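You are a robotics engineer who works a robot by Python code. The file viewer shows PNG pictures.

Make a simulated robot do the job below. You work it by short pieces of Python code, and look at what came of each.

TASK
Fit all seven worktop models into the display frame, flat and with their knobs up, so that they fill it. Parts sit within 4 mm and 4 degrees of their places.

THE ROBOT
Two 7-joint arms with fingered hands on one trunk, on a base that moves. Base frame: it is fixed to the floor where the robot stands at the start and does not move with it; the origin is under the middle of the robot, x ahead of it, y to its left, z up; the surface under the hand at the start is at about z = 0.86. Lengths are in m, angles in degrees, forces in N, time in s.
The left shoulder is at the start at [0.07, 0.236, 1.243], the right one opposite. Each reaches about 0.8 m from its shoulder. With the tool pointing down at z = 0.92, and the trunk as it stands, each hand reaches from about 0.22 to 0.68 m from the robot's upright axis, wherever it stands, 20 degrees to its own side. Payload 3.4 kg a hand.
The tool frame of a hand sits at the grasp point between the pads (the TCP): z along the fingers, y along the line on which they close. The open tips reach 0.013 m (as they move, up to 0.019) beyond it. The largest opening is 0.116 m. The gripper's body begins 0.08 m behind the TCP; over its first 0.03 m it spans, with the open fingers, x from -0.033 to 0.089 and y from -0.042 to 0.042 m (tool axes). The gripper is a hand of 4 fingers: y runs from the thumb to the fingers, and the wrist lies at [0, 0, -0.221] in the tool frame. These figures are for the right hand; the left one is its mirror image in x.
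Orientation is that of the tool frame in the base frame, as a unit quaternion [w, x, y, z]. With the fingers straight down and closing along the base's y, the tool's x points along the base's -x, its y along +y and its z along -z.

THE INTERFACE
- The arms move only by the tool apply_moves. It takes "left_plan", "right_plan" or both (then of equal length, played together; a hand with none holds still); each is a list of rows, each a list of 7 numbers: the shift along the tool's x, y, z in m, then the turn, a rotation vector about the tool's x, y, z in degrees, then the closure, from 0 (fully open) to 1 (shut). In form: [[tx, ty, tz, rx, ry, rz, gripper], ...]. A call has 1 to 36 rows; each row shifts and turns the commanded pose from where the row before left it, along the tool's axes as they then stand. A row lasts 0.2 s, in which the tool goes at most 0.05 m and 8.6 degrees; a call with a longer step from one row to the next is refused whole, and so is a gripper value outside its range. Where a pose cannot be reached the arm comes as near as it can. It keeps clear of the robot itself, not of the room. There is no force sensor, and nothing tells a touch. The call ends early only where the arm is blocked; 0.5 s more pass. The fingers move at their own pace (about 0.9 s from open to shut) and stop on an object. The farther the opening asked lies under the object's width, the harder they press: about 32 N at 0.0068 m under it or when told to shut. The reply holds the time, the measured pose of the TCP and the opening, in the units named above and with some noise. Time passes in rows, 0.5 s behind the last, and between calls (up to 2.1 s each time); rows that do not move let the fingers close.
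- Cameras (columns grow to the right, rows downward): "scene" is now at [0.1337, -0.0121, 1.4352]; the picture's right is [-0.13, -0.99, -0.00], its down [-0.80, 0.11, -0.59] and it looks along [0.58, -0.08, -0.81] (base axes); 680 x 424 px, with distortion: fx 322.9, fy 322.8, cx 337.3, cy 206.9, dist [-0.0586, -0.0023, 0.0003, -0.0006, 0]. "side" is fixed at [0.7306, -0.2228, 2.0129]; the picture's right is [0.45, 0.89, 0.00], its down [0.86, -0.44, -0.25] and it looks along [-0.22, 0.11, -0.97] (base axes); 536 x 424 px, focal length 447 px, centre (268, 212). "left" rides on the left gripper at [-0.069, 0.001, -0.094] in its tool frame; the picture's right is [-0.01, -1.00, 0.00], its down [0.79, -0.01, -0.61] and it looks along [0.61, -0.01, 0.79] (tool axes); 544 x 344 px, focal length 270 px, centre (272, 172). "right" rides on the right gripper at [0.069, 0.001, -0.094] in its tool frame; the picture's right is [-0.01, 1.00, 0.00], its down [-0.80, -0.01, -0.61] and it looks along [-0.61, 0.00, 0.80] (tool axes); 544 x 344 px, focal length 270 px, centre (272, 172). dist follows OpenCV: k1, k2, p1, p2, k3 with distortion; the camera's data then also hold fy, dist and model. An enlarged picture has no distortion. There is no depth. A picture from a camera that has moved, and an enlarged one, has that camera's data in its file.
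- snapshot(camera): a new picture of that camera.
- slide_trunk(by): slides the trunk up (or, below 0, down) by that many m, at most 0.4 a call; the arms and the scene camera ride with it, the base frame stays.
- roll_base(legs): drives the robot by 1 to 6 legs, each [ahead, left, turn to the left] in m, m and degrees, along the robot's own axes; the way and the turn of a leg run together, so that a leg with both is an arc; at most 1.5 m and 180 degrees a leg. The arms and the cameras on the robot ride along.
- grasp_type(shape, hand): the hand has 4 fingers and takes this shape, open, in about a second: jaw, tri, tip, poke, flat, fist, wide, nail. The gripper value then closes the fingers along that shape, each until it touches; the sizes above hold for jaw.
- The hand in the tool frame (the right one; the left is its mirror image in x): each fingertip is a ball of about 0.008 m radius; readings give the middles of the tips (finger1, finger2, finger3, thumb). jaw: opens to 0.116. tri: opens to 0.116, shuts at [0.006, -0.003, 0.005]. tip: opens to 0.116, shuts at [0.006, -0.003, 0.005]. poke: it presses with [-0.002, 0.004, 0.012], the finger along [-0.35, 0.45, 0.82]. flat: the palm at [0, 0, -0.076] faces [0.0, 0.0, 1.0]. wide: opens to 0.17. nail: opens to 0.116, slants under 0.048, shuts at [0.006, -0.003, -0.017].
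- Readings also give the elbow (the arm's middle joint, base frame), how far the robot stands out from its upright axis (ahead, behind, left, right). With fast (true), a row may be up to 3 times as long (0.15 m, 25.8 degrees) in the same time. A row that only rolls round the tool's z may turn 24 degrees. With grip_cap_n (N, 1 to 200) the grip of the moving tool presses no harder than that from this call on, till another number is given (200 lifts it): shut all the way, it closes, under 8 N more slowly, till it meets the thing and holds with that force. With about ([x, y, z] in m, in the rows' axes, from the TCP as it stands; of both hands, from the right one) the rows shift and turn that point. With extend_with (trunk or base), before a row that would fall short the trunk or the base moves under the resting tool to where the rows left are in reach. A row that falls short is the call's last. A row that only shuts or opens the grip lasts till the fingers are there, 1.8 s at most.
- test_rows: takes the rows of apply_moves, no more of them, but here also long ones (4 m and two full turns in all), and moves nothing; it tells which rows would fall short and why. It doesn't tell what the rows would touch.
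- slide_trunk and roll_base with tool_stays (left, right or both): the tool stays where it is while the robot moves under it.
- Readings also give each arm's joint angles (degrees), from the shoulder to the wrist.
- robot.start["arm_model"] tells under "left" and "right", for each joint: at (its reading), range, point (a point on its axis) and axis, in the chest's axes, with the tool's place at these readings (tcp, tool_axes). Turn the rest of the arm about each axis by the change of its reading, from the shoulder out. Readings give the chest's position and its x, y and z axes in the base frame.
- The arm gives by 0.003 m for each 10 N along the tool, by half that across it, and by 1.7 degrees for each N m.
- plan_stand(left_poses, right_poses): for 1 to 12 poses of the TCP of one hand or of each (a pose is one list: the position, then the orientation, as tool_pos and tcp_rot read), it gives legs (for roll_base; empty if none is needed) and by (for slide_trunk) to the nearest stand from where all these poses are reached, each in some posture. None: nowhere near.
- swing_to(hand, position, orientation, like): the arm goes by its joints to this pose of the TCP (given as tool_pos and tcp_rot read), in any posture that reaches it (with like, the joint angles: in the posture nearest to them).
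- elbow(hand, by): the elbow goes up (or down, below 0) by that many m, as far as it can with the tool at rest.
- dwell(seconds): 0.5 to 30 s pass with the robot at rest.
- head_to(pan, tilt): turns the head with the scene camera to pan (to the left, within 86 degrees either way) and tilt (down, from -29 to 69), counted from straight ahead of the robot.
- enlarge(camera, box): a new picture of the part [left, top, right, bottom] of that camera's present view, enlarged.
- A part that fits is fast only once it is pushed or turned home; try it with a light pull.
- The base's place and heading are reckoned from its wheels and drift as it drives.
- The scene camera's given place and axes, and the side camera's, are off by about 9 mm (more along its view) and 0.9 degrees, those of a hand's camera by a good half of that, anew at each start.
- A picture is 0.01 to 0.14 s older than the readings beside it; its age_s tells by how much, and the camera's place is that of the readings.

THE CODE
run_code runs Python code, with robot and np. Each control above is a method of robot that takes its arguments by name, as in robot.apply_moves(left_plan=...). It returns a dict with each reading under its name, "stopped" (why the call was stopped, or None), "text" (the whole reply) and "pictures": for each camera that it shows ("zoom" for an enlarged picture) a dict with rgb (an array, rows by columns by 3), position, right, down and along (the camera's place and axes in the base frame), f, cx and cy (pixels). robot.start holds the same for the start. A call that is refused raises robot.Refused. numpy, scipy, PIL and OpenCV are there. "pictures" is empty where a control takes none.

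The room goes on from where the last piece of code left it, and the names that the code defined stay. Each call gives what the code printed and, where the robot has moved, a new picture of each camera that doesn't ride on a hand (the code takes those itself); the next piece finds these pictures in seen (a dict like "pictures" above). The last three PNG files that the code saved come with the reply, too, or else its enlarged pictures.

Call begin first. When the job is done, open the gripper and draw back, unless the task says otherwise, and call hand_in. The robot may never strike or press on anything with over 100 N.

Request:
begin()

```text
The code runs in /workdir/runs/start0.
t: 0.0
left_tool_pos: [0.466, 0.0462, 1.1805]
left_tcp_rot: [0.0, -0.001, 1.0, 0.001]
left_gripper_width: 0.1159
left_shape: jaw
left_fingertips: [[-0.0192, 0.0653, 0.005], [0.0195, 0.0657, 0.005], [0.0185, -0.0659, 0.0053], [-0.0196, -0.0662, 0.0054]]
left_joint angles: [97.3, 18.7, -70.6, 85.1, -84.7, 112.1, -21.4]
left_elbow: [0.3352, 0.2963, 1.2872]
right_tool_pos: [0.3844, -0.2994, 1.1908]
right_tcp_rot: [0.0, 0.001, 1.0, 0.0]
right_gripper_width: 0.1158
right_shape: jaw
right_fingertips: [[0.0194, 0.066, 0.0049], [-0.0197, 0.0659, 0.0053], [-0.0194, -0.0661, 0.0052], [0.0196, -0.066, 0.0058]]
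right_joint angles: [-7.1, 126.0, 24.4, 114.8, -51.6, 87.3, 124.2]
right_elbow: [0.1197, -0.4481, 1.4081]
trunk travel left (down, up): [-0.75, 0.19]
robot x, y, heading: [-0.0003, -0.0008, 0.0]
stands out: [0.562, 0.263, 0.368, 0.529]
chest position: [0.0017, -0.0014, 1.2435]
chest axes: [[1.0, 0.0, -0.0025], [0.0, 1.0, 0.0009], [0.0025, -0.0009, 1.0]]
head pan, tilt: [-7.6, 53.8]
at 0 s; pictures: scene, side
```

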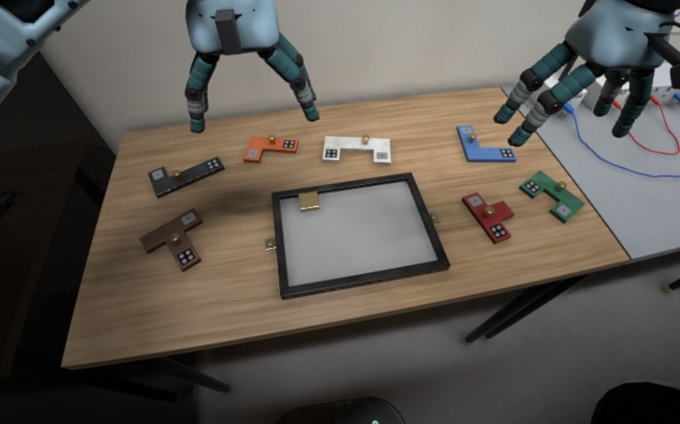

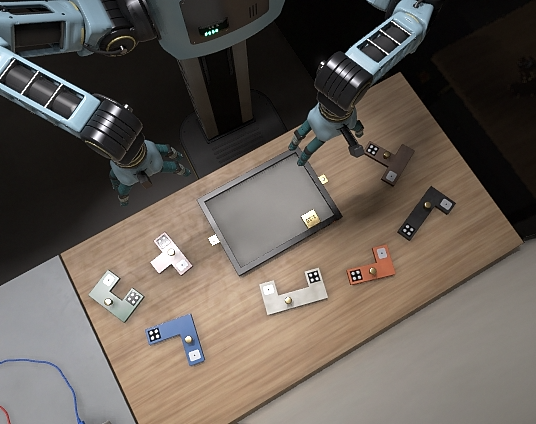

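```python
import json
print(robot.start.keys())
print(robot.start['arm_model'])
for k,v in robot.start['pictures'].items():
    print(k,{a:b for a,b in v.items() if a!='rgb'})
r=robot.enlarge(camera='scene',box=[250,150,470,310])
print(r['text'])
r=robot.enlarge(camera='scene',box=[120,110,320,290])
r=robot.enlarge(camera='scene',box=[420,100,620,260])
```

```text
dict_keys(['stopped', 'text', 't', 'left_tool_pos', 'left_tcp_rot', 'left_gripper_width', 'left_shape', 'left_fingertips', 'left_joint angles', 'left_elbow', 'right_tool_pos', 'right_tcp_rot', 'right_gripper_width', 'right_shape', 'right_fingertips', 'right_joint angles', 'right_elbow', 'trunk travel left (down, up)', 'robot x, y, heading', 'stands out', 'chest position', 'chest axes', 'head pan, tilt', 'pictures', 'arm_model'])
{'left': {'at': [97.3, 18.73, -70.63, 85.13, -84.65, 112.06, -21.38], 'range': [[-66.0, 170.0], [-23.0, 147.0], [-147.0, 147.0], [2.0, 144.0], [-164.0, 164.0], [-115.0, 115.0], [-172.0, 172.0]], 'point': [[0.0668, 0.1704, 0.0001], [0.0668, 0.2373, 0.0], [0.1439, 0.2636, 0.0101], [0.3311, 0.2995, 0.0441], [0.3899, 0.2271, 0.0834], [0.4593, 0.049, 0.1614], [0.4596, 0.049, 0.1064]], 'axis': [[0.0, -1.0, 0.0009], [-0.1295, 0.0009, 0.9916], [-0.9391, -0.3212, -0.1224], [0.2278, -0.315, -0.9213], [-0.3361, 0.8626, -0.3781], [0.9311, 0.3647, 0.0043], [-0.005, 0.0009, 1.0]], 'slides': [False, False, False, False, False, False, False], 'tcp': [0.4604, 0.0489, -0.06], 'tool_axes': [[-1.0, -0.0002, -0.005], [-0.0002, 1.0, -0.0009], [0.005, -0.0009, -1.0]]}, 'right': {'at': [-7.05, 126.02, 24.42, 114.76, -51.56, 87.35, 124.17], 'range': [[-66.0, 170.0], [-23.0, 147.0], [-147.0, 147.0], [2.0, 144.0], [-164.0, 164.0], [-115.0, 115.0], [-172.0, 172.0]], 'point': [[0.0668, -0.168, 0.0004], [0.0668, -0.2349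, 0.0005], [0.0726, -0.3012, 0.0484], [0.1133, -0.449, 0.1667], [0.2068, -0.4128, 0.1804], [0.3776, -0.2973, 0.1716], [0.3779, -0.2974, 0.1166]], 'axis': [[0.0, -1.0, 0.0009], [-0.9927, 0.0001, 0.1202], [0.0707, -0.8083, 0.5845], [-0.3219, 0.5362, 0.7803], [0.8277, 0.5595, -0.043], [-0.5602, 0.8284, -0.0035], [0.0047, -0.0011, -1.0]], 'slides': [False, False, False, False, False, False, False], 'tcp': [0.3787, -0.2975, -0.0499], 'tool_axes': [[-1.0, 0.0018, -0.0047], [0.0018, 1.0, -0.0011], [0.0047, -0.0011, -1.0]]}}
scene {'position': array([ 0.1337, -0.0121,  1.4352]), 'right': array([-1.329e-01, -9.911e-01, -6.000e-04]), 'down': array([-0.8017,  0.1079, -0.5879]), 'along': array([ 0.5828, -0.0777, -0.8089]), 'f': 322.9, 'cx': 337.3, 'cy': 206.9, 'fy': 322.8, 'dist': array([-0.0586, -0.0023,  0.0003, -0.0006,  0.    ]), 'model': 'radial', 'age_s': 0.027}
right {'position': array([ 0.3149, -0.2987,  1.2844]), 'right': array([ 1.020e-02,  9.999e-01, -4.000e-04]), 'down': array([ 0.7946, -0.0079,  0.607 ]), 'along': array([ 0.607 , -0.0065, -0.7946]), 'f': 269.8, 'cx': 272.0, 'cy': 172.0, 'age_s': 0.023}
left {'position': array([0.5362, 0.0467, 1.2754]), 'right': array([ 0.0095, -1.    , -0.001 ]), 'down': array([-0.7953, -0.0081,  0.6062]), 'along': array([-0.6062, -0.0049, -0.7953]), 'f': 269.8, 'cx': 272.0, 'cy': 172.0, 'age_s': 0.038}
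side {'position': array([ 0.7306, -0.2228,  2.0129]), 'right': array([0.4549, 0.8906, 0.    ]), 'down': array([ 0.8628, -0.4407, -0.2477]), 'along': array([-0.2206,  0.1127, -0.9688]), 'f': 446.7, 'cx': 268.0, 'cy': 212.0, 'age_s': 0.087}
2.60 times; it has an f, cx and cy of its own
at 0 s; pictures: 002_zoom.png, 003_zoom.png, 004_zoom.png
```

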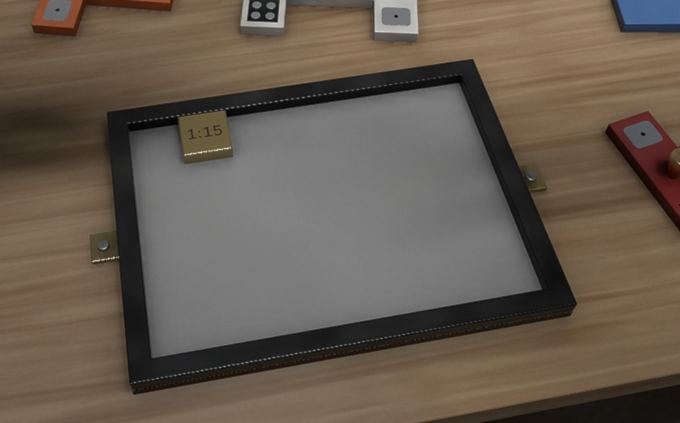

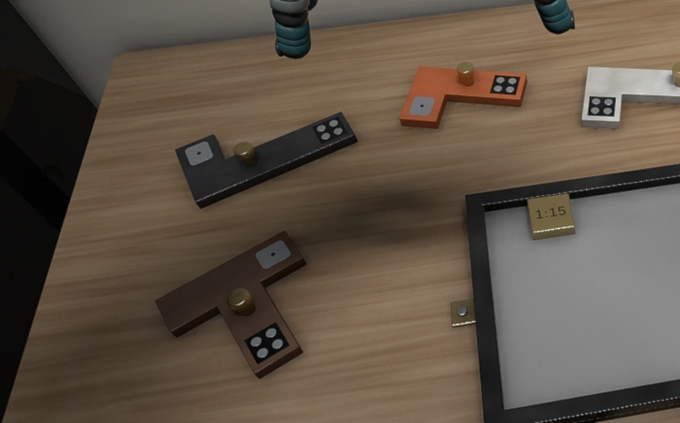

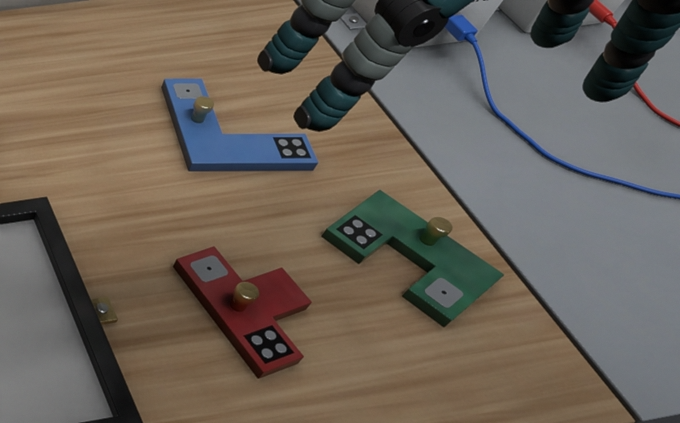

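```python
import cv2, numpy as np
from PIL import Image
from scipy.spatial.transform import Rotation as Rot
def proj(c,P):
    P=np.asarray(P,float)
    d=P-np.asarray(c['position'])
    x=d@c['right']; y=d@c['down']; z=d@c['along']
    x=x/z;y=y/z
    if 'dist' in c and c['dist'] is not None:
        k1,k2,p1,p2,k3=c['dist']
        r2=x*x+y*y
        s=1+k1*r2+k2*r2*r2+k3*r2**3
        x,y=x*s+2*p1*x*y+p2*(r2+2*x*x), y*s+p1*(r2+2*y*y)+2*p2*x*y
    return np.stack([c['f']*x+c['cx'], c.get('fy',c['f'])*y+c['cy']],-1)
def ray(c,uv):
    uv=np.asarray(uv,float)
    x=(uv[...,0]-c['cx'])/c['f']; y=(uv[...,1]-c['cy'])/c.get('fy',c['f'])
    if 'dist' in c and c['dist'] is not None:
        k1,k2,p1,p2,k3=c['dist']; x0,y0=x,y
        for i in range(20):
            r2=x*x+y*y
            s=1+k1*r2+k2*r2*r2+k3*r2**3
            x,y=(x0-2*p1*x*y-p2*(r2+2*x*x))/s,(y0-p1*(r2+2*y*y)-2*p2*x*y)/s
    return x[...,None]*np.asarray(c['right'])+y[...,None]*np.asarray(c['down'])+np.asarray(c['along'])
def hit(c,uv,z):
    d=ray(c,uv); p=np.asarray(c['position'])
    t=(z-p[2])/d[...,2]
    return p+t[...,None]*d
def ortho(c,z,x0,x1,y0,y1,res=0.001):
    # image up=+x, image left=+y
    xs=np.arange(x1,x0,-res); ys=np.arange(y1,y0,-res)
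    X,Y=np.meshgrid(xs,ys,indexing='ij')
    uv=proj(c,np.stack([X,Y,np.full_like(X,z)],-1)).astype(np.float32)
    return cv2.remap(np.ascontiguousarray(c['rgb']),uv[...,0],uv[...,1],cv2.INTER_CUBIC)
def save(n,a): Image.fromarray(np.ascontiguousarray(a).astype(np.uint8)).save(n)
zs=robot.enlarge(camera='side',box=[70,120,480,380])['pictures']['zoom']
print({a:b for a,b in zs.items() if a!='rgb'},zs['rgb'].shape)
zc=robot.enlarge(camera='scene',box=[120,100,620,320])['pictures']['zoom']
save('a.png',ortho(zs,0.87,0.25,0.85,-0.6,0.45))
save('b.png',ortho(zc,0.87,0.25,0.85,-0.6,0.45))
```

```text
{'position': array([ 0.7306, -0.2228,  2.0129]), 'right': array([0.4549, 0.8906, 0.    ]), 'down': array([ 0.8628, -0.4407, -0.2477]), 'along': array([-0.2206,  0.1127, -0.9688]), 'f': 584.0, 'cx': 258.8, 'cy': 162.3, 'age_s': 0.087} (424, 536, 3)
at 0 s; pictures: a.png, b.png
```

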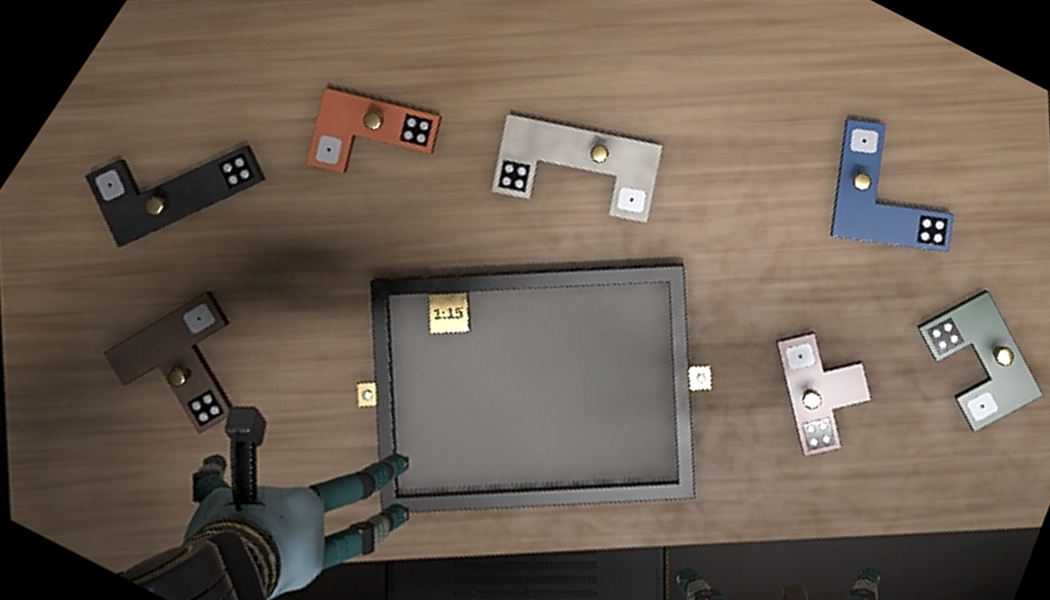

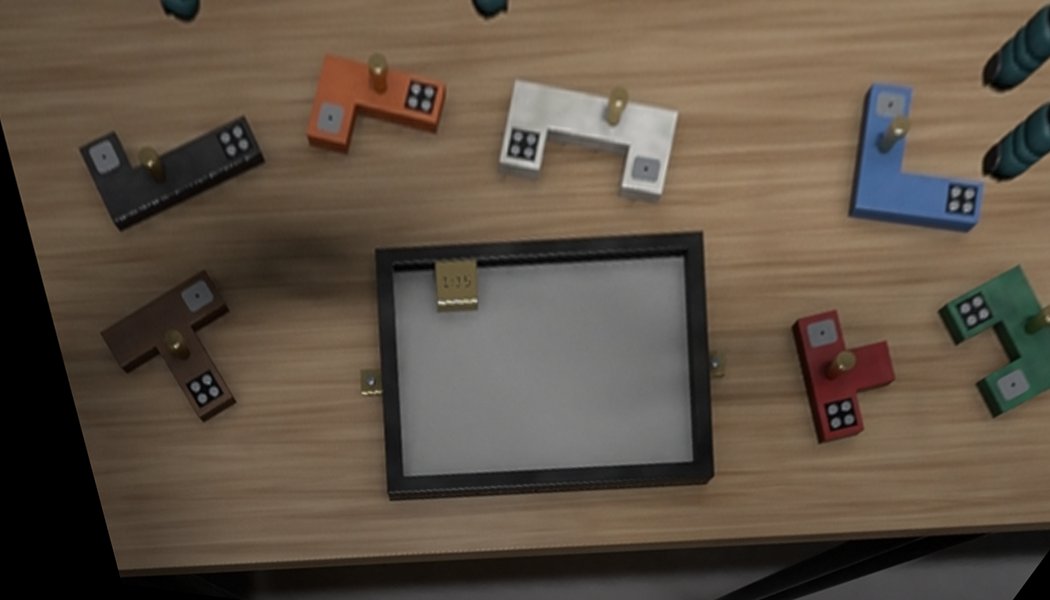

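```python
PC={'black':([(1,0),(1,1),(1,2),(1,3),(0,0)],(1,1)),
'orange':([(0,0),(0,1),(0,2),(1,0)],(0,1)),
'white':([(0,0),(0,1),(0,2),(0,3),(1,0),(1,3)],(0,2)),
'blue':([(0,0),(1,0),(2,0),(2,1),(2,2)],(1,0)),
'red':([(0,0),(1,0),(2,0),(1,1)],(1,0)),
'green':([(0,0),(0,1),(1,1),(2,1),(2,0)],(1,1)),
'brown':([(0,0),(0,1),(0,2),(1,1),(2,1)],(1,1))}
def rotc(c,k):
    r,cc=c
    for i in range(k): r,cc=-cc,r   # CCW seen from above
    return r,cc
pl={}
for n,(cells,kn) in PC.items():
    pl[n]=[]
    for k in range(4):
        rel=[rotc((r-kn[0],c-kn[1]),k) for r,c in cells]
        for R in range(5):
            for C in range(7):
                s={(R+r,C+c) for r,c in rel}
                if all(0<=r<5 and 0<=c<7 for r,c in s) and (0,1) not in s: pl[n].append((k,(R,C),frozenset(s)))
sols=[]
def solve(free,left,cur):
    if not left: sols.append(dict(cur));return
    f=min(free)
    for n in left:
        for k,kn,s in pl[n]:
            if f in s and s<=free:
                solve(free-s,left-{n},cur+[(n,(k,kn,s))])
solve(frozenset((r,c) for r in range(5) for c in range(7))-{(0,1)},frozenset(PC),[])
print(len(sols))
for s in sols:
    g=[['###']*7 for _ in range(5)]
    for n,(k,kn,cs) in s.items():
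        for r,c in cs: g[r][c]=n[:3].upper() if (r,c)==kn else n[:3]
    print('\n'.join(' '.join(r) for r in g)); print({n:(v[0],v[1]) for n,v in s.items()})
for cam in ['left','right']:
    p=robot.snapshot(camera=cam)['pictures'][cam]; save(cam+'.png',p['rgb'])
```

```text
1
ora ### bro bro bro red bla
ORA gre gre BRO red RED bla
ora ora GRE bro blu red BLA
whi gre gre whi BLU bla bla
whi WHI whi whi blu blu blu
{'orange': (1, (1, 0)), 'brown': (0, (1, 3)), 'red': (2, (1, 5)), 'black': (1, (2, 6)), 'green': (0, (2, 2)), 'blue': (0, (3, 4)), 'white': (2, (4, 1))}
at 0 s; pictures: left.png, right.png
```

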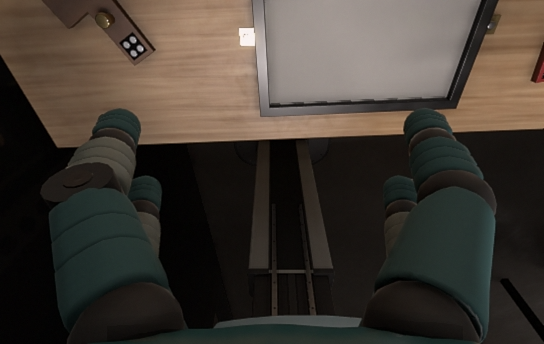

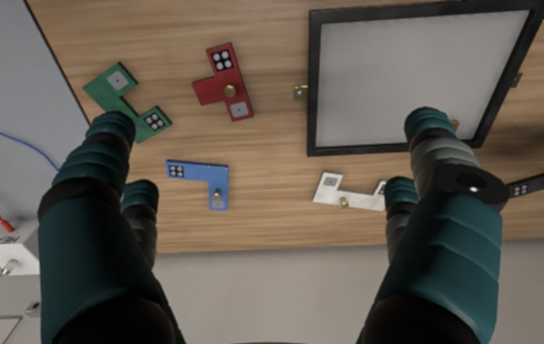

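```python
SOL={n:(v[0],v[1]) for n,v in sols[0].items()}
S=robot.start
for sh in ['tri','tip']:
    r=robot.grasp_type(shape=sh,hand='right')
    print(sh,r['right_fingertips'],r['right_gripper_width'])
    for g in [0.5,0.7,0.85,1.0]:
        r=robot.apply_moves(right_plan=[[0,0,0,0,0,0,g]])
        print(g,r['right_fingertips'],r['right_gripper_width'],r['t'],list(r['pictures']))
        if g==0.85:
            save(sh+'.png',robot.snapshot(camera='right')['pictures']['right']['rgb'])
    r=robot.apply_moves(right_plan=[[0,0,0,0,0,0,0]])
print(r['text'])
```

```text
tri [[0.0194, 0.066, 0.0049], [-0.0197, 0.0659, 0.0053], [-0.0194, -0.0661, 0.0052], [0.0196, -0.066, 0.0058]] 0.1158
0.5 [[0.0182, 0.0375, 0.0049], [-0.0192, 0.0364, 0.0048], [-0.0188, -0.0368, 0.0049], [0.0187, -0.0371, 0.0035]] 0.0573 3.5 []
0.7 [[0.0185, 0.0223, 0.004], [-0.0188, 0.0223, 0.0042], [-0.0195, -0.0227, 0.0037], [0.0188, -0.0238, 0.0048]] 0.0307 4.8 []
0.85 [[0.0191, 0.0156, 0.004], [-0.0189, 0.0157, 0.0044], [-0.0196, -0.0162, 0.0036], [0.0189, -0.0162, 0.0042]] 0.0187 6.0 []
1.0 [[0.0184, 0.006, 0.0043], [-0.0194, 0.0048, 0.0035], [-0.0189, -0.0047, 0.0042], [0.0193, -0.0032, 0.0029]] 0.0 7.3 []
tip [[0.0193, 0.0663, 0.006], [-0.0187, 0.0661, 0.0048], [-0.0188, -0.0654, 0.0053], [0.0195, -0.0659, 0.0047]] 0.1157
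0.5 [[0.0185, 0.0359, 0.0037], [-0.0193, 0.0352, 0.0039], [-0.0186, -0.0363, 0.0045], [0.0191, -0.036, 0.0026]] 0.0556 11.1 []
0.7 [[0.0187, 0.0229, 0.0037], [-0.0184, 0.0232, 0.0043], [-0.019, -0.0229, 0.0035], [0.0198, -0.0251, 0.0045]] 0.0346 12.2 []
0.85 [[0.0198, 0.0163, 0.004], [-0.0187, 0.0163, 0.0045], [-0.0187, -0.0165, 0.0044], [0.0193, -0.0174, 0.005]] 0.0163 13.7 []
1.0 [[0.0196, 0.005, 0.0036], [-0.0194, 0.0044, 0.0038], [-0.019, -0.0051, 0.0037], [0.0188, -0.0039, 0.004]] 0.0 14.8 []
t: 15.9
left_tool_pos: [0.4659, 0.0464, 1.1807]
left_tcp_rot: [-0.001, -0.001, 1.0, 0.001]
left_gripper_width: 0.1159
left_shape: jaw
left_fingertips: [[-0.0192, 0.0653, 0.005], [0.0195, 0.0657, 0.005], [0.0185, -0.0659, 0.0053], [-0.0196, -0.0662, 0.0054]]
left_joint angles: [97.3, 18.7, -70.6, 85.1, -84.6, 112.1, -21.4]
left_elbow: [0.3352, 0.2963, 1.2872]
right_tool_pos: [0.3832, -0.2996, 1.1919]
right_tcp_rot: [-0.001, 0.001, 1.0, 0.001]
right_gripper_width: 0.1157
right_shape: tip
right_fingertips: [[0.0187, 0.0664, 0.0052], [-0.0192, 0.0658, 0.0047], [-0.0187, -0.0662, 0.0052], [0.0188, -0.066, 0.0043]]
right_joint angles: [-6.8, 126.0, 24.4, 114.9, -51.4, 87.5, 124.3]
right_elbow: [0.1138, -0.4501, 1.4089]
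right joints allow a turn about the tool's z of: [60.0, -300.0]
trunk travel left (down, up): [-0.75, 0.19]
robot x, y, heading: [-0.0003, -0.0008, 0.0]
stands out: [0.562, 0.263, 0.368, 0.529]
chest position: [0.0016, -0.0014, 1.2435]
chest axes: [[1.0, 0.0, -0.0025], [0.0, 1.0, 0.0009], [0.0025, -0.0009, 1.0]]
head pan, tilt: [-7.6, 53.8]
at 16 s; pictures: scene, side, tri.png, tip.png
```

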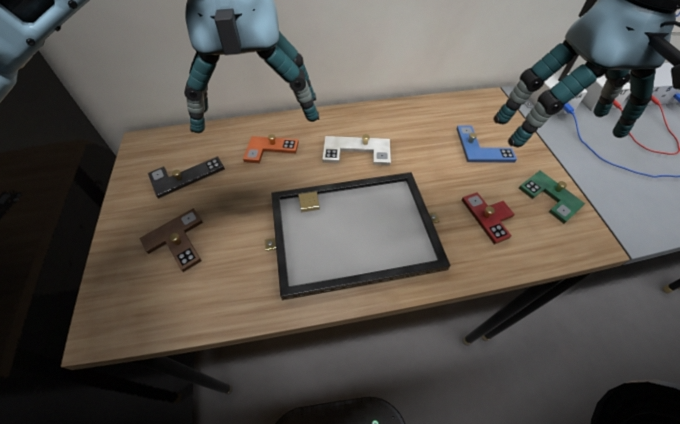

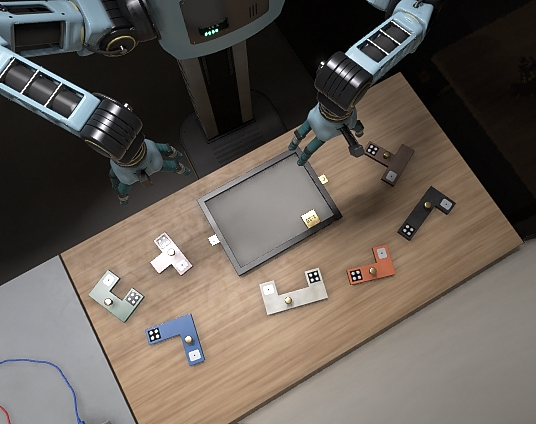

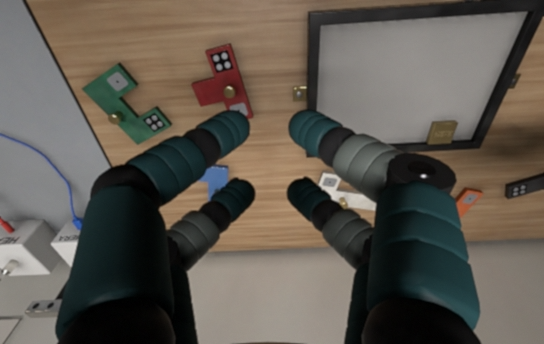

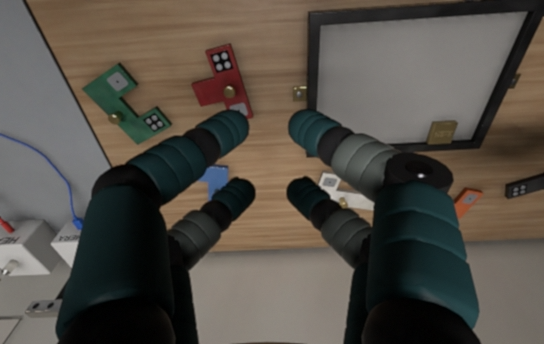

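```python
R0=np.diag([-1.,1,-1])
def Rz(a): return Rot.from_euler('z',a,degrees=True).as_matrix()
def Rdown(yaw): return Rz(yaw)@R0
def q2R(q): return Rot.from_quat([q[1],q[2],q[3],q[0]]).as_matrix()
def R2q(R):
    q=Rot.from_matrix(R).as_quat(); return [float(q[3]),float(q[0]),float(q[1]),float(q[2])]
def P7(p,yaw): return [float(a) for a in p]+R2q(Rdown(yaw))
LAST=r
L=[P7([0.645,0.295,0.89],0),P7([0.74,0.077,0.89],0),P7([0.74,0.077,0.96],0),P7([0.48,0.27,0.89],0),P7([0.5,0.03,0.89],90),P7([0.47,-0.2,0.89],90)]
Rr=[P7([0.71,-0.15,0.89],0),P7([0.68,-0.41,0.89],0),P7([0.5,-0.56,0.89],0),P7([0.39,0.0,0.89],180),P7([0.43,-0.12,0.89],0)]
print(robot.plan_stand(left_poses=L,right_poses=Rr)['text'])
print(robot.plan_stand(left_poses=L[:-1],right_poses=Rr)['text'])
z=robot.enlarge(camera='side',box=[100,0,400,240])
z=robot.enlarge(camera='left',box=[136,100,408,344])
z=robot.enlarge(camera='scene',box=[455,185,525,250])
```

```text
legs: [[0.3, -0.075, 0.0]]
by: 0.1
legs: [[0.3, 0.0, 0.0]]
by: 0.1
at 16 s; pictures: scene, side, 026_zoom.png, 027_zoom.png, 028_zoom.png
```

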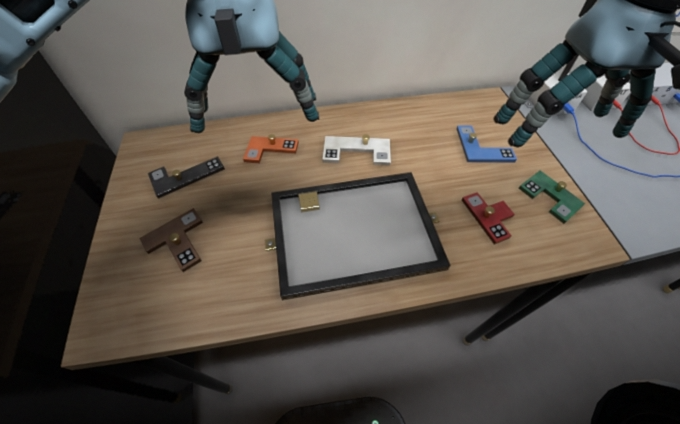

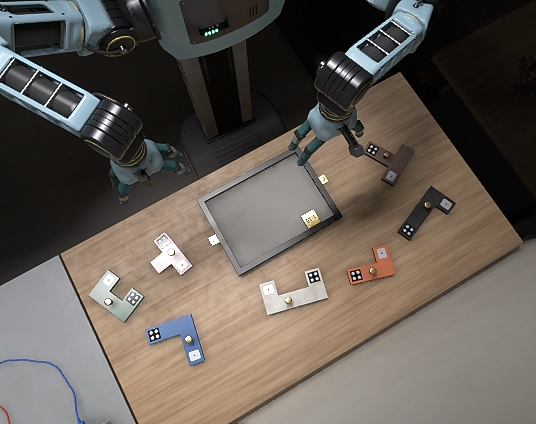

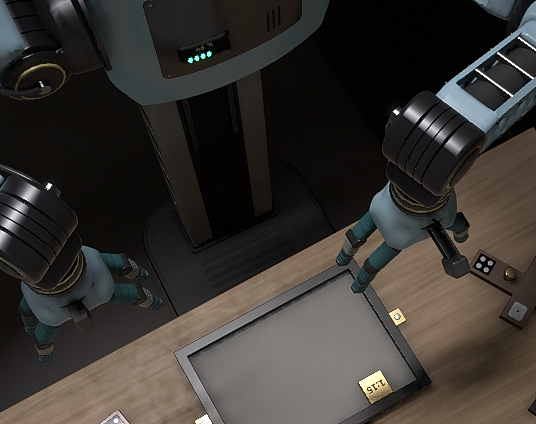

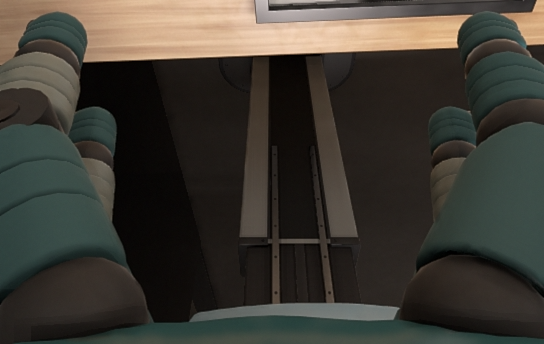

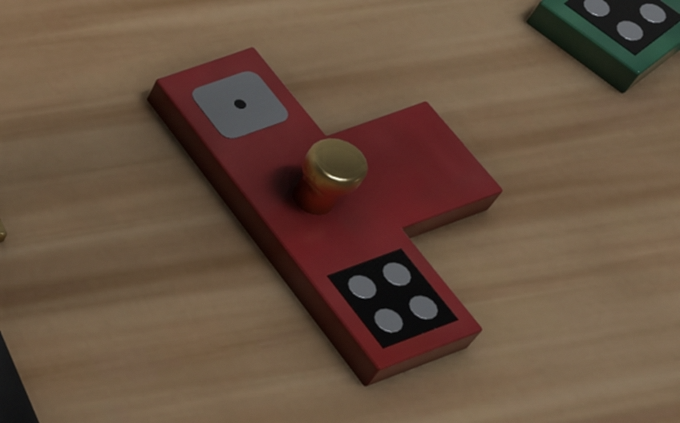

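```python
GRIP={'left':0.0,'right':0.0}
def upd(r):
    global LAST
    if 'right_tool_pos' in r: LAST=r
    if r.get('stopped'): print('STOPPED:',r['stopped'])
    return r
def pose(h,r=None):
    r=r or LAST
    return np.array(r[h+'_tool_pos'],float),q2R(r[h+'_tcp_rot'])
def yaw_of(R):
    M=R@R0.T
    return np.degrees(np.arctan2(M[1,0]-M[0,1],M[0,0]+M[1,1]))
def rows_between(p0,Ra,p1,Rb,g,step=0.03,astep=8.0,dyaw=None,nmin=1):
    # straight line; dyaw forces the turn about world z (deg)
    if dyaw is None:
        dyaw=(yaw_of(Rb)-yaw_of(Ra)+180)%360-180
    res=Rot.from_matrix((Rz(dyaw)@Ra).T@Rb).as_rotvec()
    ang=abs(dyaw)+np.degrees(np.linalg.norm(res))
    n=int(max(nmin,np.ceil(np.linalg.norm(p1-p0)/step),np.ceil(ang/astep)))
    rows=[];pp,RR=p0,Ra
    for i in range(1,n+1):
        s=i/n
        p=p0+(p1-p0)*s; R=Rz(dyaw*s)@Ra@Rot.from_rotvec(res*s).as_matrix()
        rows.append([*map(float,RR.T@(p-pp)),*map(float,Rot.from_matrix(RR.T@R).as_rotvec(degrees=True)),float(g)])
        pp,RR=p,R
    return rows
def play(h,rows,**kw):
    for i in range(0,len(rows),36):
        r=upd(robot.apply_moves(**{h+'_plan':rows[i:i+36]},**kw))
        if r.get('stopped'): break
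    GRIP[h]=rows[-1][6]
    return r
def goto(h,p,R,g=None,step=0.03,astep=8.0,dyaw=None,quiet=False,**kw):
    if not isinstance(R,np.ndarray): R=Rdown(R)
    g=GRIP[h] if g is None else g
    p0,Ra=pose(h)
    r=play(h,rows_between(p0,Ra,np.array(p,float),R,g,step,astep,dyaw),**kw)
    p1,R1=pose(h)
    if not quiet: print(h,'at',p1,'err mm',np.round((p1-p)*1000,1),'rot err',np.round(Rot.from_matrix(R1@R.T).as_rotvec(degrees=True),2),'j',r[h+'_joint angles'],'w',r[h+'_gripper_width'])
    return r
def test(h,p,R,dyaw=None):
    if not isinstance(R,np.ndarray): R=Rdown(R)
    p0,Ra=pose(h)
    return robot.test_rows(**{h+'_plan':rows_between(p0,Ra,np.array(p,float),R,GRIP[h],0.05,15,dyaw)})['text']
upd(robot.grasp_type(shape='jaw',hand='right'))
print(test('right',[0.42,-0.36,0.97],0))
goto('right',[0.42,-0.36,0.97],0)
p=robot.snapshot(camera='right');print(p.keys()); save('a.png',p['pictures']['right']['rgb'])
```

```text
every row is in reach
right fingertips at the last pose, as now bent (base frame): [[0.402, -0.294, 0.965], [0.44, -0.294, 0.965], [0.44, -0.426, 0.965], [0.402, -0.426, 0.966]]
right at [ 0.4191 -0.3607  0.9703] err mm [-0.9 -0.7  0.3] rot err [ 0.11  0.11 -0.11] j [-34.9, 121.2, 12.8, 111.9, -73.1, 57.9, 120.1] w 0.1157
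dict_keys(['stopped', 'text', 'taken', 'pictures'])
at 19 s; pictures: scene, side, a.png
```

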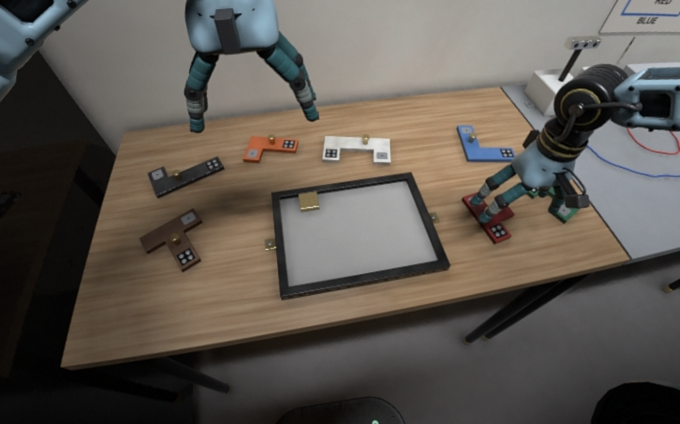

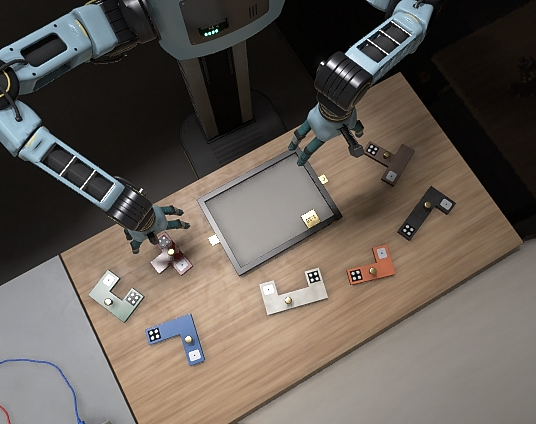

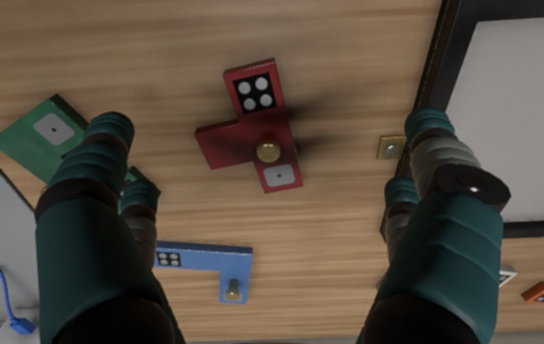

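```python
z=robot.enlarge(camera='right',box=[188,250,278,310])
print(z['text'],z.get('taken'))
z=robot.enlarge(camera='right',box=[215,115,320,185])
print(LAST['text'])
```

```text
5.73 times; it has an f, cx and cy of its own None
t: 19.0
left_tool_pos: [0.4657, 0.0462, 1.1808]
left_tcp_rot: [0.0, -0.001, 1.0, 0.001]
left_gripper_width: 0.1159
left_shape: jaw
left_fingertips: [[-0.0192, 0.0653, 0.005], [0.0195, 0.0657, 0.005], [0.0185, -0.0659, 0.0053], [-0.0196, -0.0662, 0.0054]]
left_joint angles: [97.4, 18.8, -70.6, 85.2, -84.6, 112.2, -21.3]
left_elbow: [0.3352, 0.2963, 1.2872]
right_tool_pos: [0.4191, -0.3607, 0.9703]
right_tcp_rot: [-0.001, 0.001, 1.0, 0.001]
right_gripper_width: 0.1157
right_shape: jaw
right_fingertips: [[0.0187, 0.0664, 0.0052], [-0.0192, 0.0658, 0.0047], [-0.0187, -0.0662, 0.0052], [0.0188, -0.066, 0.0043]]
right_joint angles: [-34.9, 121.2, 12.8, 111.9, -73.1, 57.9, 120.1]
right_elbow: [0.1765, -0.4696, 1.3485]
right joints allow a turn about the tool's z of: [70.0, -290.0]
trunk travel left (down, up): [-0.75, 0.19]
robot x, y, heading: [-0.0003, -0.0008, 0.0]
stands out: [0.562, 0.263, 0.368, 0.544]
chest position: [0.002, -0.0017, 1.2432]
chest axes: [[1.0, 0.0, -0.0028], [0.0, 1.0, 0.0012], [0.0028, -0.0012, 1.0]]
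head pan, tilt: [-7.6, 53.8]
at 19 s; pictures: 035_zoom.png, 036_zoom.png
```

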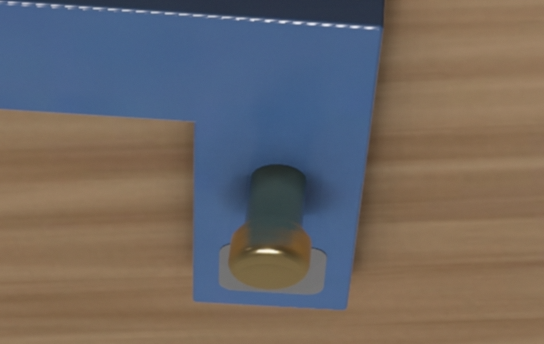

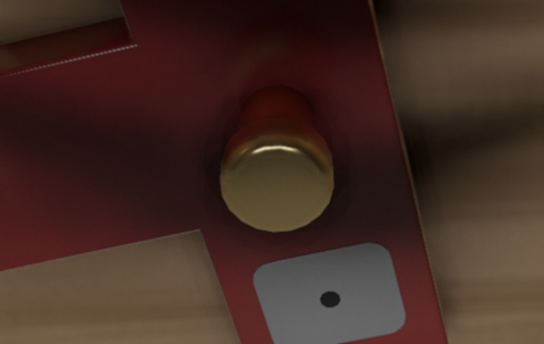

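```python
sc=robot.start['pictures']['scene']
for uv in [(228,390),(468,340),(488,337),(168,398),(668,290)]: print(uv,hit(sc,np.array(uv),0.0))
for uv in [(340,401),(285,418),(402,418)]: print('base',uv,hit(sc,np.array(uv),0.2))
AM=robot.start['arm_model']
def fk(h,q):
    m=AM[h]; R=np.eye(3); t=np.zeros(3); pts=[]
    for i in range(7):
        a=np.array(m['axis'][i]); a/=np.linalg.norm(a); p=np.array(m['point'][i])
        pts.append(R@p+t)
        Ri=Rot.from_rotvec(a*np.radians(q[i]-m['at'][i])).as_matrix()
        t=R@(p-Ri@p)+t; R=R@Ri
    return R@np.array(m['tcp'])+t, R@np.array(m['tool_axes']).T, pts
def chest(r=None):
    r=r or LAST
    return np.array(r['chest position']),np.array(r['chest axes']).T
cp,cR=chest()
p,R,pts=fk('right',LAST['right_joint angles']); print(cR@p+cp,LAST['right_tool_pos']); print(np.round(cR@R,3))
print([np.round(np.linalg.norm(pts[i]-pts[j]),3) for i,j in [(1,3),(3,5),(1,5)]])
from scipy.optimize import least_squares
def ik(h,p,R,cp,q0,margin=3):
    rg=np.array(AM[h]['range']); lo=rg[:,0]+margin; hi=rg[:,1]-margin
    q0=np.clip(q0,lo+1e-3,hi-1e-3)
    def f(q):
        pp,RR,_=fk(h,q)
        return np.r_[(pp+cp-p)*1000,Rot.from_matrix(RR@R.T).as_rotvec(degrees=True)*3,(q-q0)*0.003]
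    s=least_squares(f,q0,bounds=(lo,hi))
    return s.x,np.linalg.norm(s.fun[:6])
for dx in [0.1,0.15,0.2]:
    print('dx',dx)
    for h,n,p in [('left','black',[.645,.295]),('left','orange',[.74,.077]),('left','brown',[.48,.27]),('left','blackT',[.47,-.205]),('left','brownT',[.51,-.085]),('right','white',[.71,-.15]),('right','blue',[.68,-.41]),('right','green',[.5,-.56]),('right','whiteT',[.39,0.0]),('right','blueT',[.43,-.125])]:
        for zz in [0.89]:
            q,e=ik(h,np.array(p+[zz]),Rdown(0),np.array([dx,0,1.243]),np.array(LAST[h+'_joint angles']))
            print(n,np.round(q),round(e,1))
```

```text
(228, 390) [0.33551437 0.39876236 0.        ]
(468, 340) [ 0.39214069 -0.61274133  0.        ]
(488, 337) [ 0.3904972  -0.70434456  0.        ]
(168, 398) [0.33132276 0.63695468 0.        ]
(668, 290) [ 0.44230658 -1.71379164  0.        ]
base (340, 401) [ 0.22737521 -0.03328117  0.2       ]
base (285, 418) [0.20098716 0.15175597 0.2       ]
base (402, 418) [ 0.14929522 -0.22728485  0.2       ]
[ 0.41533397 -0.35911205  0.97180811] [0.4191, -0.3607, 0.9703]
[[-1.     0.    -0.002]
 [ 0.     1.     0.002]
 [ 0.002  0.002 -1.   ]]
[np.float64(0.275), np.float64(0.305), np.float64(0.371)]
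dx 0.1
black [  71.   45.  -85.   73. -100.   79.  -62.] 0.0
orange [  75.   -9.  -78.   11. -108.   74.  -69.] 18.6
brown [  69.   70.  -92.  119. -107.   75.  -38.] 0.0
blackT [  66.  -20.  -90.   61. -114.   82.   -8.] 17.0
brownT [  71.   -1.  -93.   77. -108.   83.  -11.] 0.0
white [-63. 144.  35.  96. -72.  31. 135.] 110.9
blue [-63. 144.  12.  75. -39.  37.  91.] 44.7
green [-51. 107.  13.  78. -68.  55.  81.] 0.0
whiteT [-63. 144.  42. 134. -86.  33. 169.] 102.0
blueT [-63. 144.  36. 128. -91.  42. 169.] 27.8
dx 0.15
black [  70.   55.  -86.   89. -101.   77.  -54.] 0.0
orange [  75.    4.  -87.   39. -101.   79.  -54.] 0.0
brown [  68.   77.  -95.  130. -111.   74.  -33.] 0.0
blackT [  62.  -20.  -90.   69. -118.   86.   -1.] 11.7
brownT [  70.    1.  -94.   88. -110.   85.   -2.] 0.0
white [-63. 144.  35. 100. -74.  34. 139.] 85.2
blue [-63. 144.  10.  76. -38.  41.  90.] 16.1
green [-22. 108. -20.  89. -68.  49.  81.] 0.0
whiteT [-63. 144.  41. 138. -84.  32. 169.] 106.6
blueT [-63. 144.  35. 133. -90.  42. 169.] 34.4
dx 0.2
black [  70.   63.  -89.  103. -103.   76.  -48.] 0.0
orange [  73.   16.  -88.   65. -104.   81.  -40.] 0.0
brown [  67.   84.  -99.  140. -117.   72.  -29.] 0.0
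blackT [  57.  -20.  -90.   76. -123.   91.    5.] 10.3
brownT [  68.    2.  -96.   97. -112.   87.    7.] 0.0
white [-63. 144.  35. 105. -77.  37. 144.] 62.3
blue [-63. 131.  21.  84. -60.  48. 102.] 0.0
green [-12. 116. -40.  98. -60.  39.  77.] 0.0
whiteT [-63. 144.  39. 141. -82.  31. 169.] 115.7
blueT [-63. 144.  33. 137. -89.  40. 169.] 47.5
at 19 s; pictures: none, as the robot has not moved
```

```python
rng=np.random.default_rng(0)
def ik_all(h,p,R,cp,n=30):
    rg=np.array(AM[h]['range']); out=[]
    for i in range(n):
        q,e=ik(h,np.array(p),R,cp,rng.uniform(rg[:,0],rg[:,1]))
        if e<1: out.append(q)
    return out
for q in ik_all('right',[0.55,-0.3,1.05],Rdown(0),np.array([0.17,0,1.243]),25):
    print(np.round(q),np.round(fk('right',q)[2][3],2))
```

```text
[ 144.   72. -144.  124.  -78.   81.  134.] [ 0.14 -0.49  0.07]
[-42. 106.  44. 124. -80.  84. 135.] [ 0.15 -0.49  0.06]
[ 36.  66. -25. 124. -98. 112. 135.] [ 0.16 -0.48 -0.08]
[  61.   76.  -54.  124.   89. -100.  -44.] [ 0.15 -0.49 -0.03]
[-15. 144.   2. 124. -48.  50. 118.] [ 0.15 -0.39  0.21]
[-29. 112.  28. 124. -75.  77. 133.] [ 0.14 -0.48  0.09]
[  36.   66.  -25.  124.   82. -112.  -45.] [ 0.16 -0.48 -0.08]
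[ 144.   72. -144.  124.  -78.   81.  134.] [ 0.14 -0.49  0.07]
[-63. 102.  66. 124.  96. -89. -45.] [ 0.15 -0.5   0.03]
at 19 s; pictures: none, as the robot has not moved
```

```python
goto('right',[0.45,-0.33,1.15],60)
cp,_=chest()
q,e=ik('right',np.array([0.48,-0.30,1.15]),Rdown(90),cp,np.array([90,50,-80,95,-90,100,50.]))
print(np.round(q),e,fk('right',q)[2][3]+cp)
try:
    r=upd(robot.swing_to(hand='right',position=[0.48,-0.30,1.15],orientation=R2q(Rdown(90)),like=[float(a) for a in q]))
    print(r['text'])
except robot.Refused as ex: print('refused',ex)
```

```text
right at [ 0.4501 -0.3274  1.149 ] err mm [ 0.1  2.6 -1. ] rot err [-0.14 -0.21  0.  ] j [-25.8, 126.0, 31.6, 102.3, -58.9, 83.9, 58.3] w 0.1157
[ 96.  58. -76.  94. -85. 109.  38.] 5.5620201220178215e-05 [ 0.23672356 -0.45234632  1.26917763]
t: 24.5
left_tool_pos: [0.4658, 0.0463, 1.1809]
left_tcp_rot: [0.0, -0.001, 1.0, 0.001]
left_gripper_width: 0.1159
left_shape: jaw
left_fingertips: [[-0.0192, 0.0653, 0.005], [0.0195, 0.0657, 0.005], [0.0185, -0.0659, 0.0053], [-0.0196, -0.0662, 0.0054]]
left_joint angles: [97.1, 18.7, -70.4, 85.3, -84.8, 112.3, -21.2]
left_elbow: [0.3352, 0.2963, 1.2872]
right_tool_pos: [0.4811, -0.2997, 1.1507]
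right_tcp_rot: [0.0, -0.706, 0.708, 0.001]
right_gripper_width: 0.1157
right_shape: jaw
right_fingertips: [[0.0187, 0.0664, 0.0052], [-0.0192, 0.0658, 0.0047], [-0.0187, -0.0662, 0.0052], [0.0188, -0.066, 0.0043]]
right_joint angles: [96.1, 58.3, -75.2, 95.5, -84.7, 109.4, 38.7]
right_elbow: [0.2372, -0.4542, 1.2678]
trunk travel left (down, up): [-0.75, 0.19]
robot x, y, heading: [-0.0003, -0.0008, 0.0]
stands out: [0.562, 0.263, 0.368, 0.525]
chest position: [0.0043, -0.0004, 1.2438]
chest axes: [[1.0, 0.0, -0.003], [0.0, 1.0, 0.001], [0.003, -0.001, 1.0]]
head pan, tilt: [-7.6, 53.8]
at 24 s; pictures: scene, side
```

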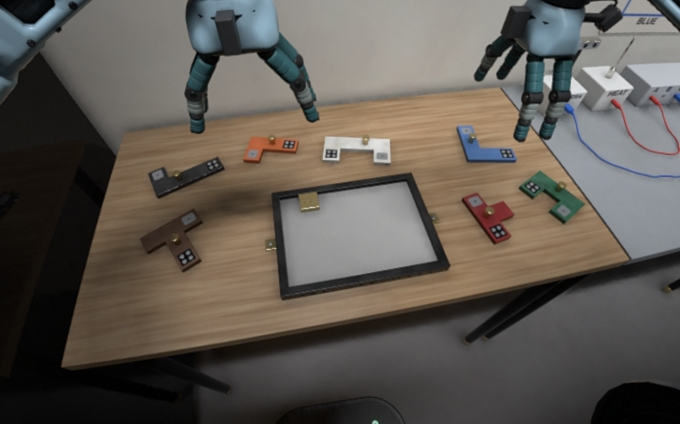

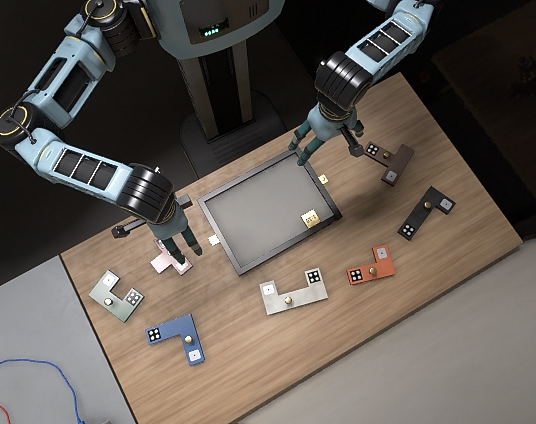

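```python
for dx,dy in [(0.15,-0.03),(0.15,-0.06),(0.18,-0.06)]:
    print('dx',dx,dy)
    for h,n,p in [('left','black',[.645,.295]),('left','orange',[.74,.077]),('left','brown',[.48,.27]),('left','blackT',[.47,-.205]),('left','brownT',[.51,-.085]),('left','white',[.71,-.15]),('right','white',[.71,-.15]),('right','blue',[.68,-.41]),('right','green',[.5,-.56]),('right','whiteT',[.39,0.0]),('right','greenT',[.47,-0.04]),('right','blueT',[.43,-.125])]:
        q,e=ik(h,np.array(p+[0.89]),Rdown(60),np.array([dx,dy,1.243]),np.array([75,50,-80,90,-100,80,0.]))
        print(h,n,np.round(q),round(e,1))
```

```text
dx 0.15 -0.03
left black [  68.   57.  -84.   88. -101.   77.    1.] 0.0
left orange [  74.   10.  -85.   45. -103.   80.    5.] 0.0
left brown [  63.   82.  -90.  129. -110.   72.   21.] 0.0
left blackT [  65.  -17.  -92.   72. -115.   88.   60.] 0.0
left brownT [  65.    8.  -90.   94. -114.   89.   57.] 0.0
left white [  74.  -20.  -90.   27. -103.   71.   18.] 30.9
right white [  70.   20.  -82.   62. -107.   83.   72.] 0.0
right blue [ 68.  54. -81.  71. -99.  78.  47.] 0.0
right green [ 66.  94. -91.  96. -91.  65.  32.] 0.0
right whiteT [  41.   12.  -82.  119. -135.  107.  126.] 0.0
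right greenT [  52.   22.  -81.  114. -125.   98.  117.] 0.0
right blueT [  48.   42.  -81.  132. -126.   96.  116.] 0.0
dx 0.15 -0.06
left black [  68.   60.  -84.   85. -100.   77.   -4.] 0.0
left orange [  73.   15.  -85.   49. -103.   80.    4.] 0.0
left brown [  64.   86.  -90.  127. -108.   70.   14.] 0.0
left blackT [  64.  -11.  -92.   81. -115.   89.   62.] 0.0
left brownT [  65.   14.  -89.  100. -115.   89.   56.] 0.0
left white [  74.  -20.  -90.   23. -101.   74.   15.] 18.7
right white [  71.   15.  -82.   59. -107.   83.   74.] 0.0
right blue [  68.   52.  -81.   74. -101.   79.   52.] 0.0
right green [ 66.  94. -91. 102. -93.  65.  38.] 0.0
right whiteT [  42.    6.  -83.  113. -135.  107.  127.] 0.0
right greenT [  52.   16.  -81.  109. -125.   99.  118.] 0.0
right blueT [  47.   35.  -80.  129. -127.   98.  118.] 0.0
dx 0.18 -0.06
left black [  67.   66.  -85.   94. -101.   76.   -1.] 0.0
left orange [  72.   22.  -85.   64. -104.   81.   12.] 0.0
left brown [  63.   91.  -92.  133. -111.   69.   16.] 0.0
left blackT [  62.  -10.  -92.   86. -117.   91.   67.] 0.0
left brownT [  63.   15.  -90.  106. -117.   91.   61.] 0.0
left white [  74.  -20.  -90.   27. -102.   78.   18.] 4.8
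right white [  69.   20.  -82.   71. -109.   84.   80.] 0.0
right blue [  67.   59.  -81.   84. -101.   78.   56.] 0.0
right green [ 66. 100. -94. 107. -94.  63.  38.] 0.0
right whiteT [  37.    5.  -84.  116. -140.  110.  128.] 0.0
right greenT [  48.   16.  -81.  114. -128.  102.  121.] 0.0
right blueT [  43.   35.  -81.  133. -131.  101.  121.] 0.0
at 24 s; pictures: none, as the robot has not moved
```

```python
r=upd(robot.roll_base(legs=[[0.155,-0.05,0]]))
print(r['text'])
goto('left',[0.52,0.28,1.10],0)
goto('right',[0.52,-0.40,1.10],90)
r=upd(robot.head_to(pan=-3,tilt=62))
```

```text
t: 26.8
left_tool_pos: [0.6218, -0.0054, 1.1825]
left_tcp_rot: [-0.001, 0.002, 1.0, 0.001]
left_gripper_width: 0.1159
left_shape: jaw
left_fingertips: [[-0.0192, 0.0653, 0.005], [0.0195, 0.0657, 0.005], [0.0185, -0.0659, 0.0053], [-0.0196, -0.0662, 0.0054]]
left_joint angles: [97.0, 18.8, -70.4, 85.4, -84.8, 112.3, -21.2]
left_elbow: [0.4935, 0.2481, 1.2872]
right_tool_pos: [0.635, -0.3498, 1.1508]
right_tcp_rot: [0.0, -0.705, 0.709, 0.001]
right_gripper_width: 0.1157
right_shape: jaw
right_fingertips: [[0.0187, 0.0664, 0.0052], [-0.0192, 0.0658, 0.0047], [-0.0187, -0.0662, 0.0052], [0.0188, -0.066, 0.0043]]
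right_joint angles: [96.0, 58.3, -75.1, 95.6, -84.7, 109.4, 38.8]
right_elbow: [0.3917, -0.5058, 1.2684]
trunk travel left (down, up): [-0.751, 0.189]
robot x, y, heading: [0.1554, -0.0518, -0.2]
stands out: [0.561, 0.263, 0.369, 0.525]
chest position: [0.1598, -0.0496, 1.2437]
chest axes: [[1.0, -0.0038, -0.0023], [0.0038, 1.0, 0.0008], [0.0023, -0.0009, 1.0]]
head pan, tilt: [-7.6, 53.8]
STOPPED: stopped in row 11 (left hand): the arm was blocked; the commanded pose is now the measured one
left at [0.5253 0.2698 1.1008] err mm [  5.3 -10.2   0.8] rot err [-0.34  0.   -0.34] j [98.6, 83.1, -82.9, 125.4, -79.9, 101.8, -46.7] w 0.1159
right at [ 0.52   -0.3995  1.1001] err mm [0.  0.5 0.1] rot err [ 0.08  0.08 -0.08] j [89.0, 86.9, -73.6, 124.0, -81.4, 102.5, 37.9] w 0.1157
at 32 s; pictures: scene, side
```

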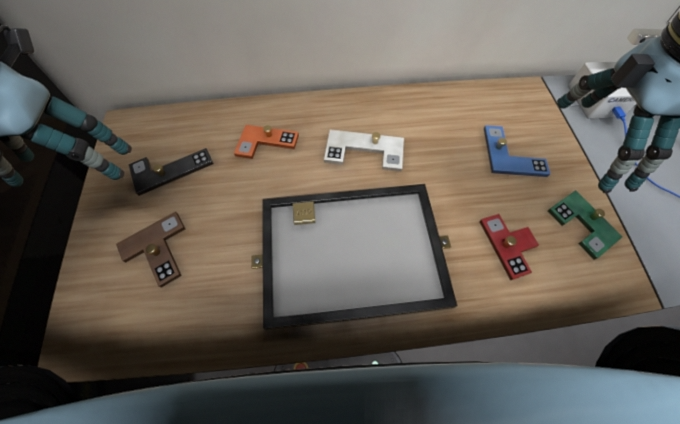

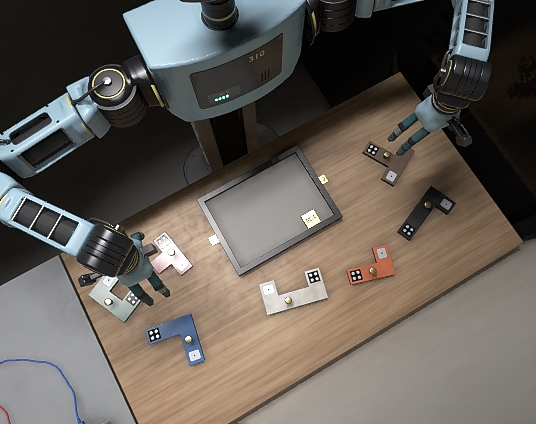

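```python
print(LAST['text'])
def bright(a,g=0.5): return (255*(a/255.0)**g).astype(np.uint8)
r=upd(robot.head_to(pan=75,tilt=25))
p=robot.snapshot(camera='scene')['pictures']['scene']; save('a.png',bright(p['rgb']))
p=robot.snapshot(camera='side')['pictures']['side']; save('b.png',bright(p['rgb']))
r=upd(robot.head_to(pan=-75,tilt=25))
p=robot.snapshot(camera='scene')['pictures']['scene']; save('c.png',bright(p['rgb']))
r=upd(robot.head_to(pan=-3,tilt=58))
```

```text
t: 32.5
left_tool_pos: [0.5244, 0.2696, 1.1013]
left_tcp_rot: [0.0, 0.003, 1.0, -0.003]
left_gripper_width: 0.1159
left_shape: jaw
left_fingertips: [[-0.0192, 0.0653, 0.005], [0.0195, 0.0657, 0.005], [0.0185, -0.0659, 0.0053], [-0.0196, -0.0662, 0.0054]]
left_joint angles: [98.5, 83.0, -83.0, 125.2, -80.0, 101.8, -46.7]
left_elbow: [0.2867, 0.4555, 1.2555]
right_tool_pos: [0.5192, -0.3989, 1.1]
right_tcp_rot: [-0.001, 0.707, -0.707, 0.0]
right_gripper_width: 0.1157
right_shape: jaw
right_fingertips: [[0.0187, 0.0664, 0.0052], [-0.0192, 0.0658, 0.0047], [-0.0187, -0.0662, 0.0052], [0.0188, -0.066, 0.0043]]
right_joint angles: [89.0, 86.9, -73.6, 124.0, -81.4, 102.5, 37.8]
right_elbow: [0.2657, -0.5566, 1.2506]
trunk travel left (down, up): [-0.75, 0.19]
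robot x, y, heading: [0.1554, -0.0518, -0.2]
stands out: [0.463, 0.263, 0.569, 0.573]
chest position: [0.1589, -0.05, 1.2425]
chest axes: [[1.0, -0.0038, -0.0017], [0.0038, 1.0, 0.0001], [0.0017, -0.0001, 1.0]]
head pan, tilt: [-3.0, 62.0]
at 39 s; pictures: scene, side, a.png, b.png, c.png
```

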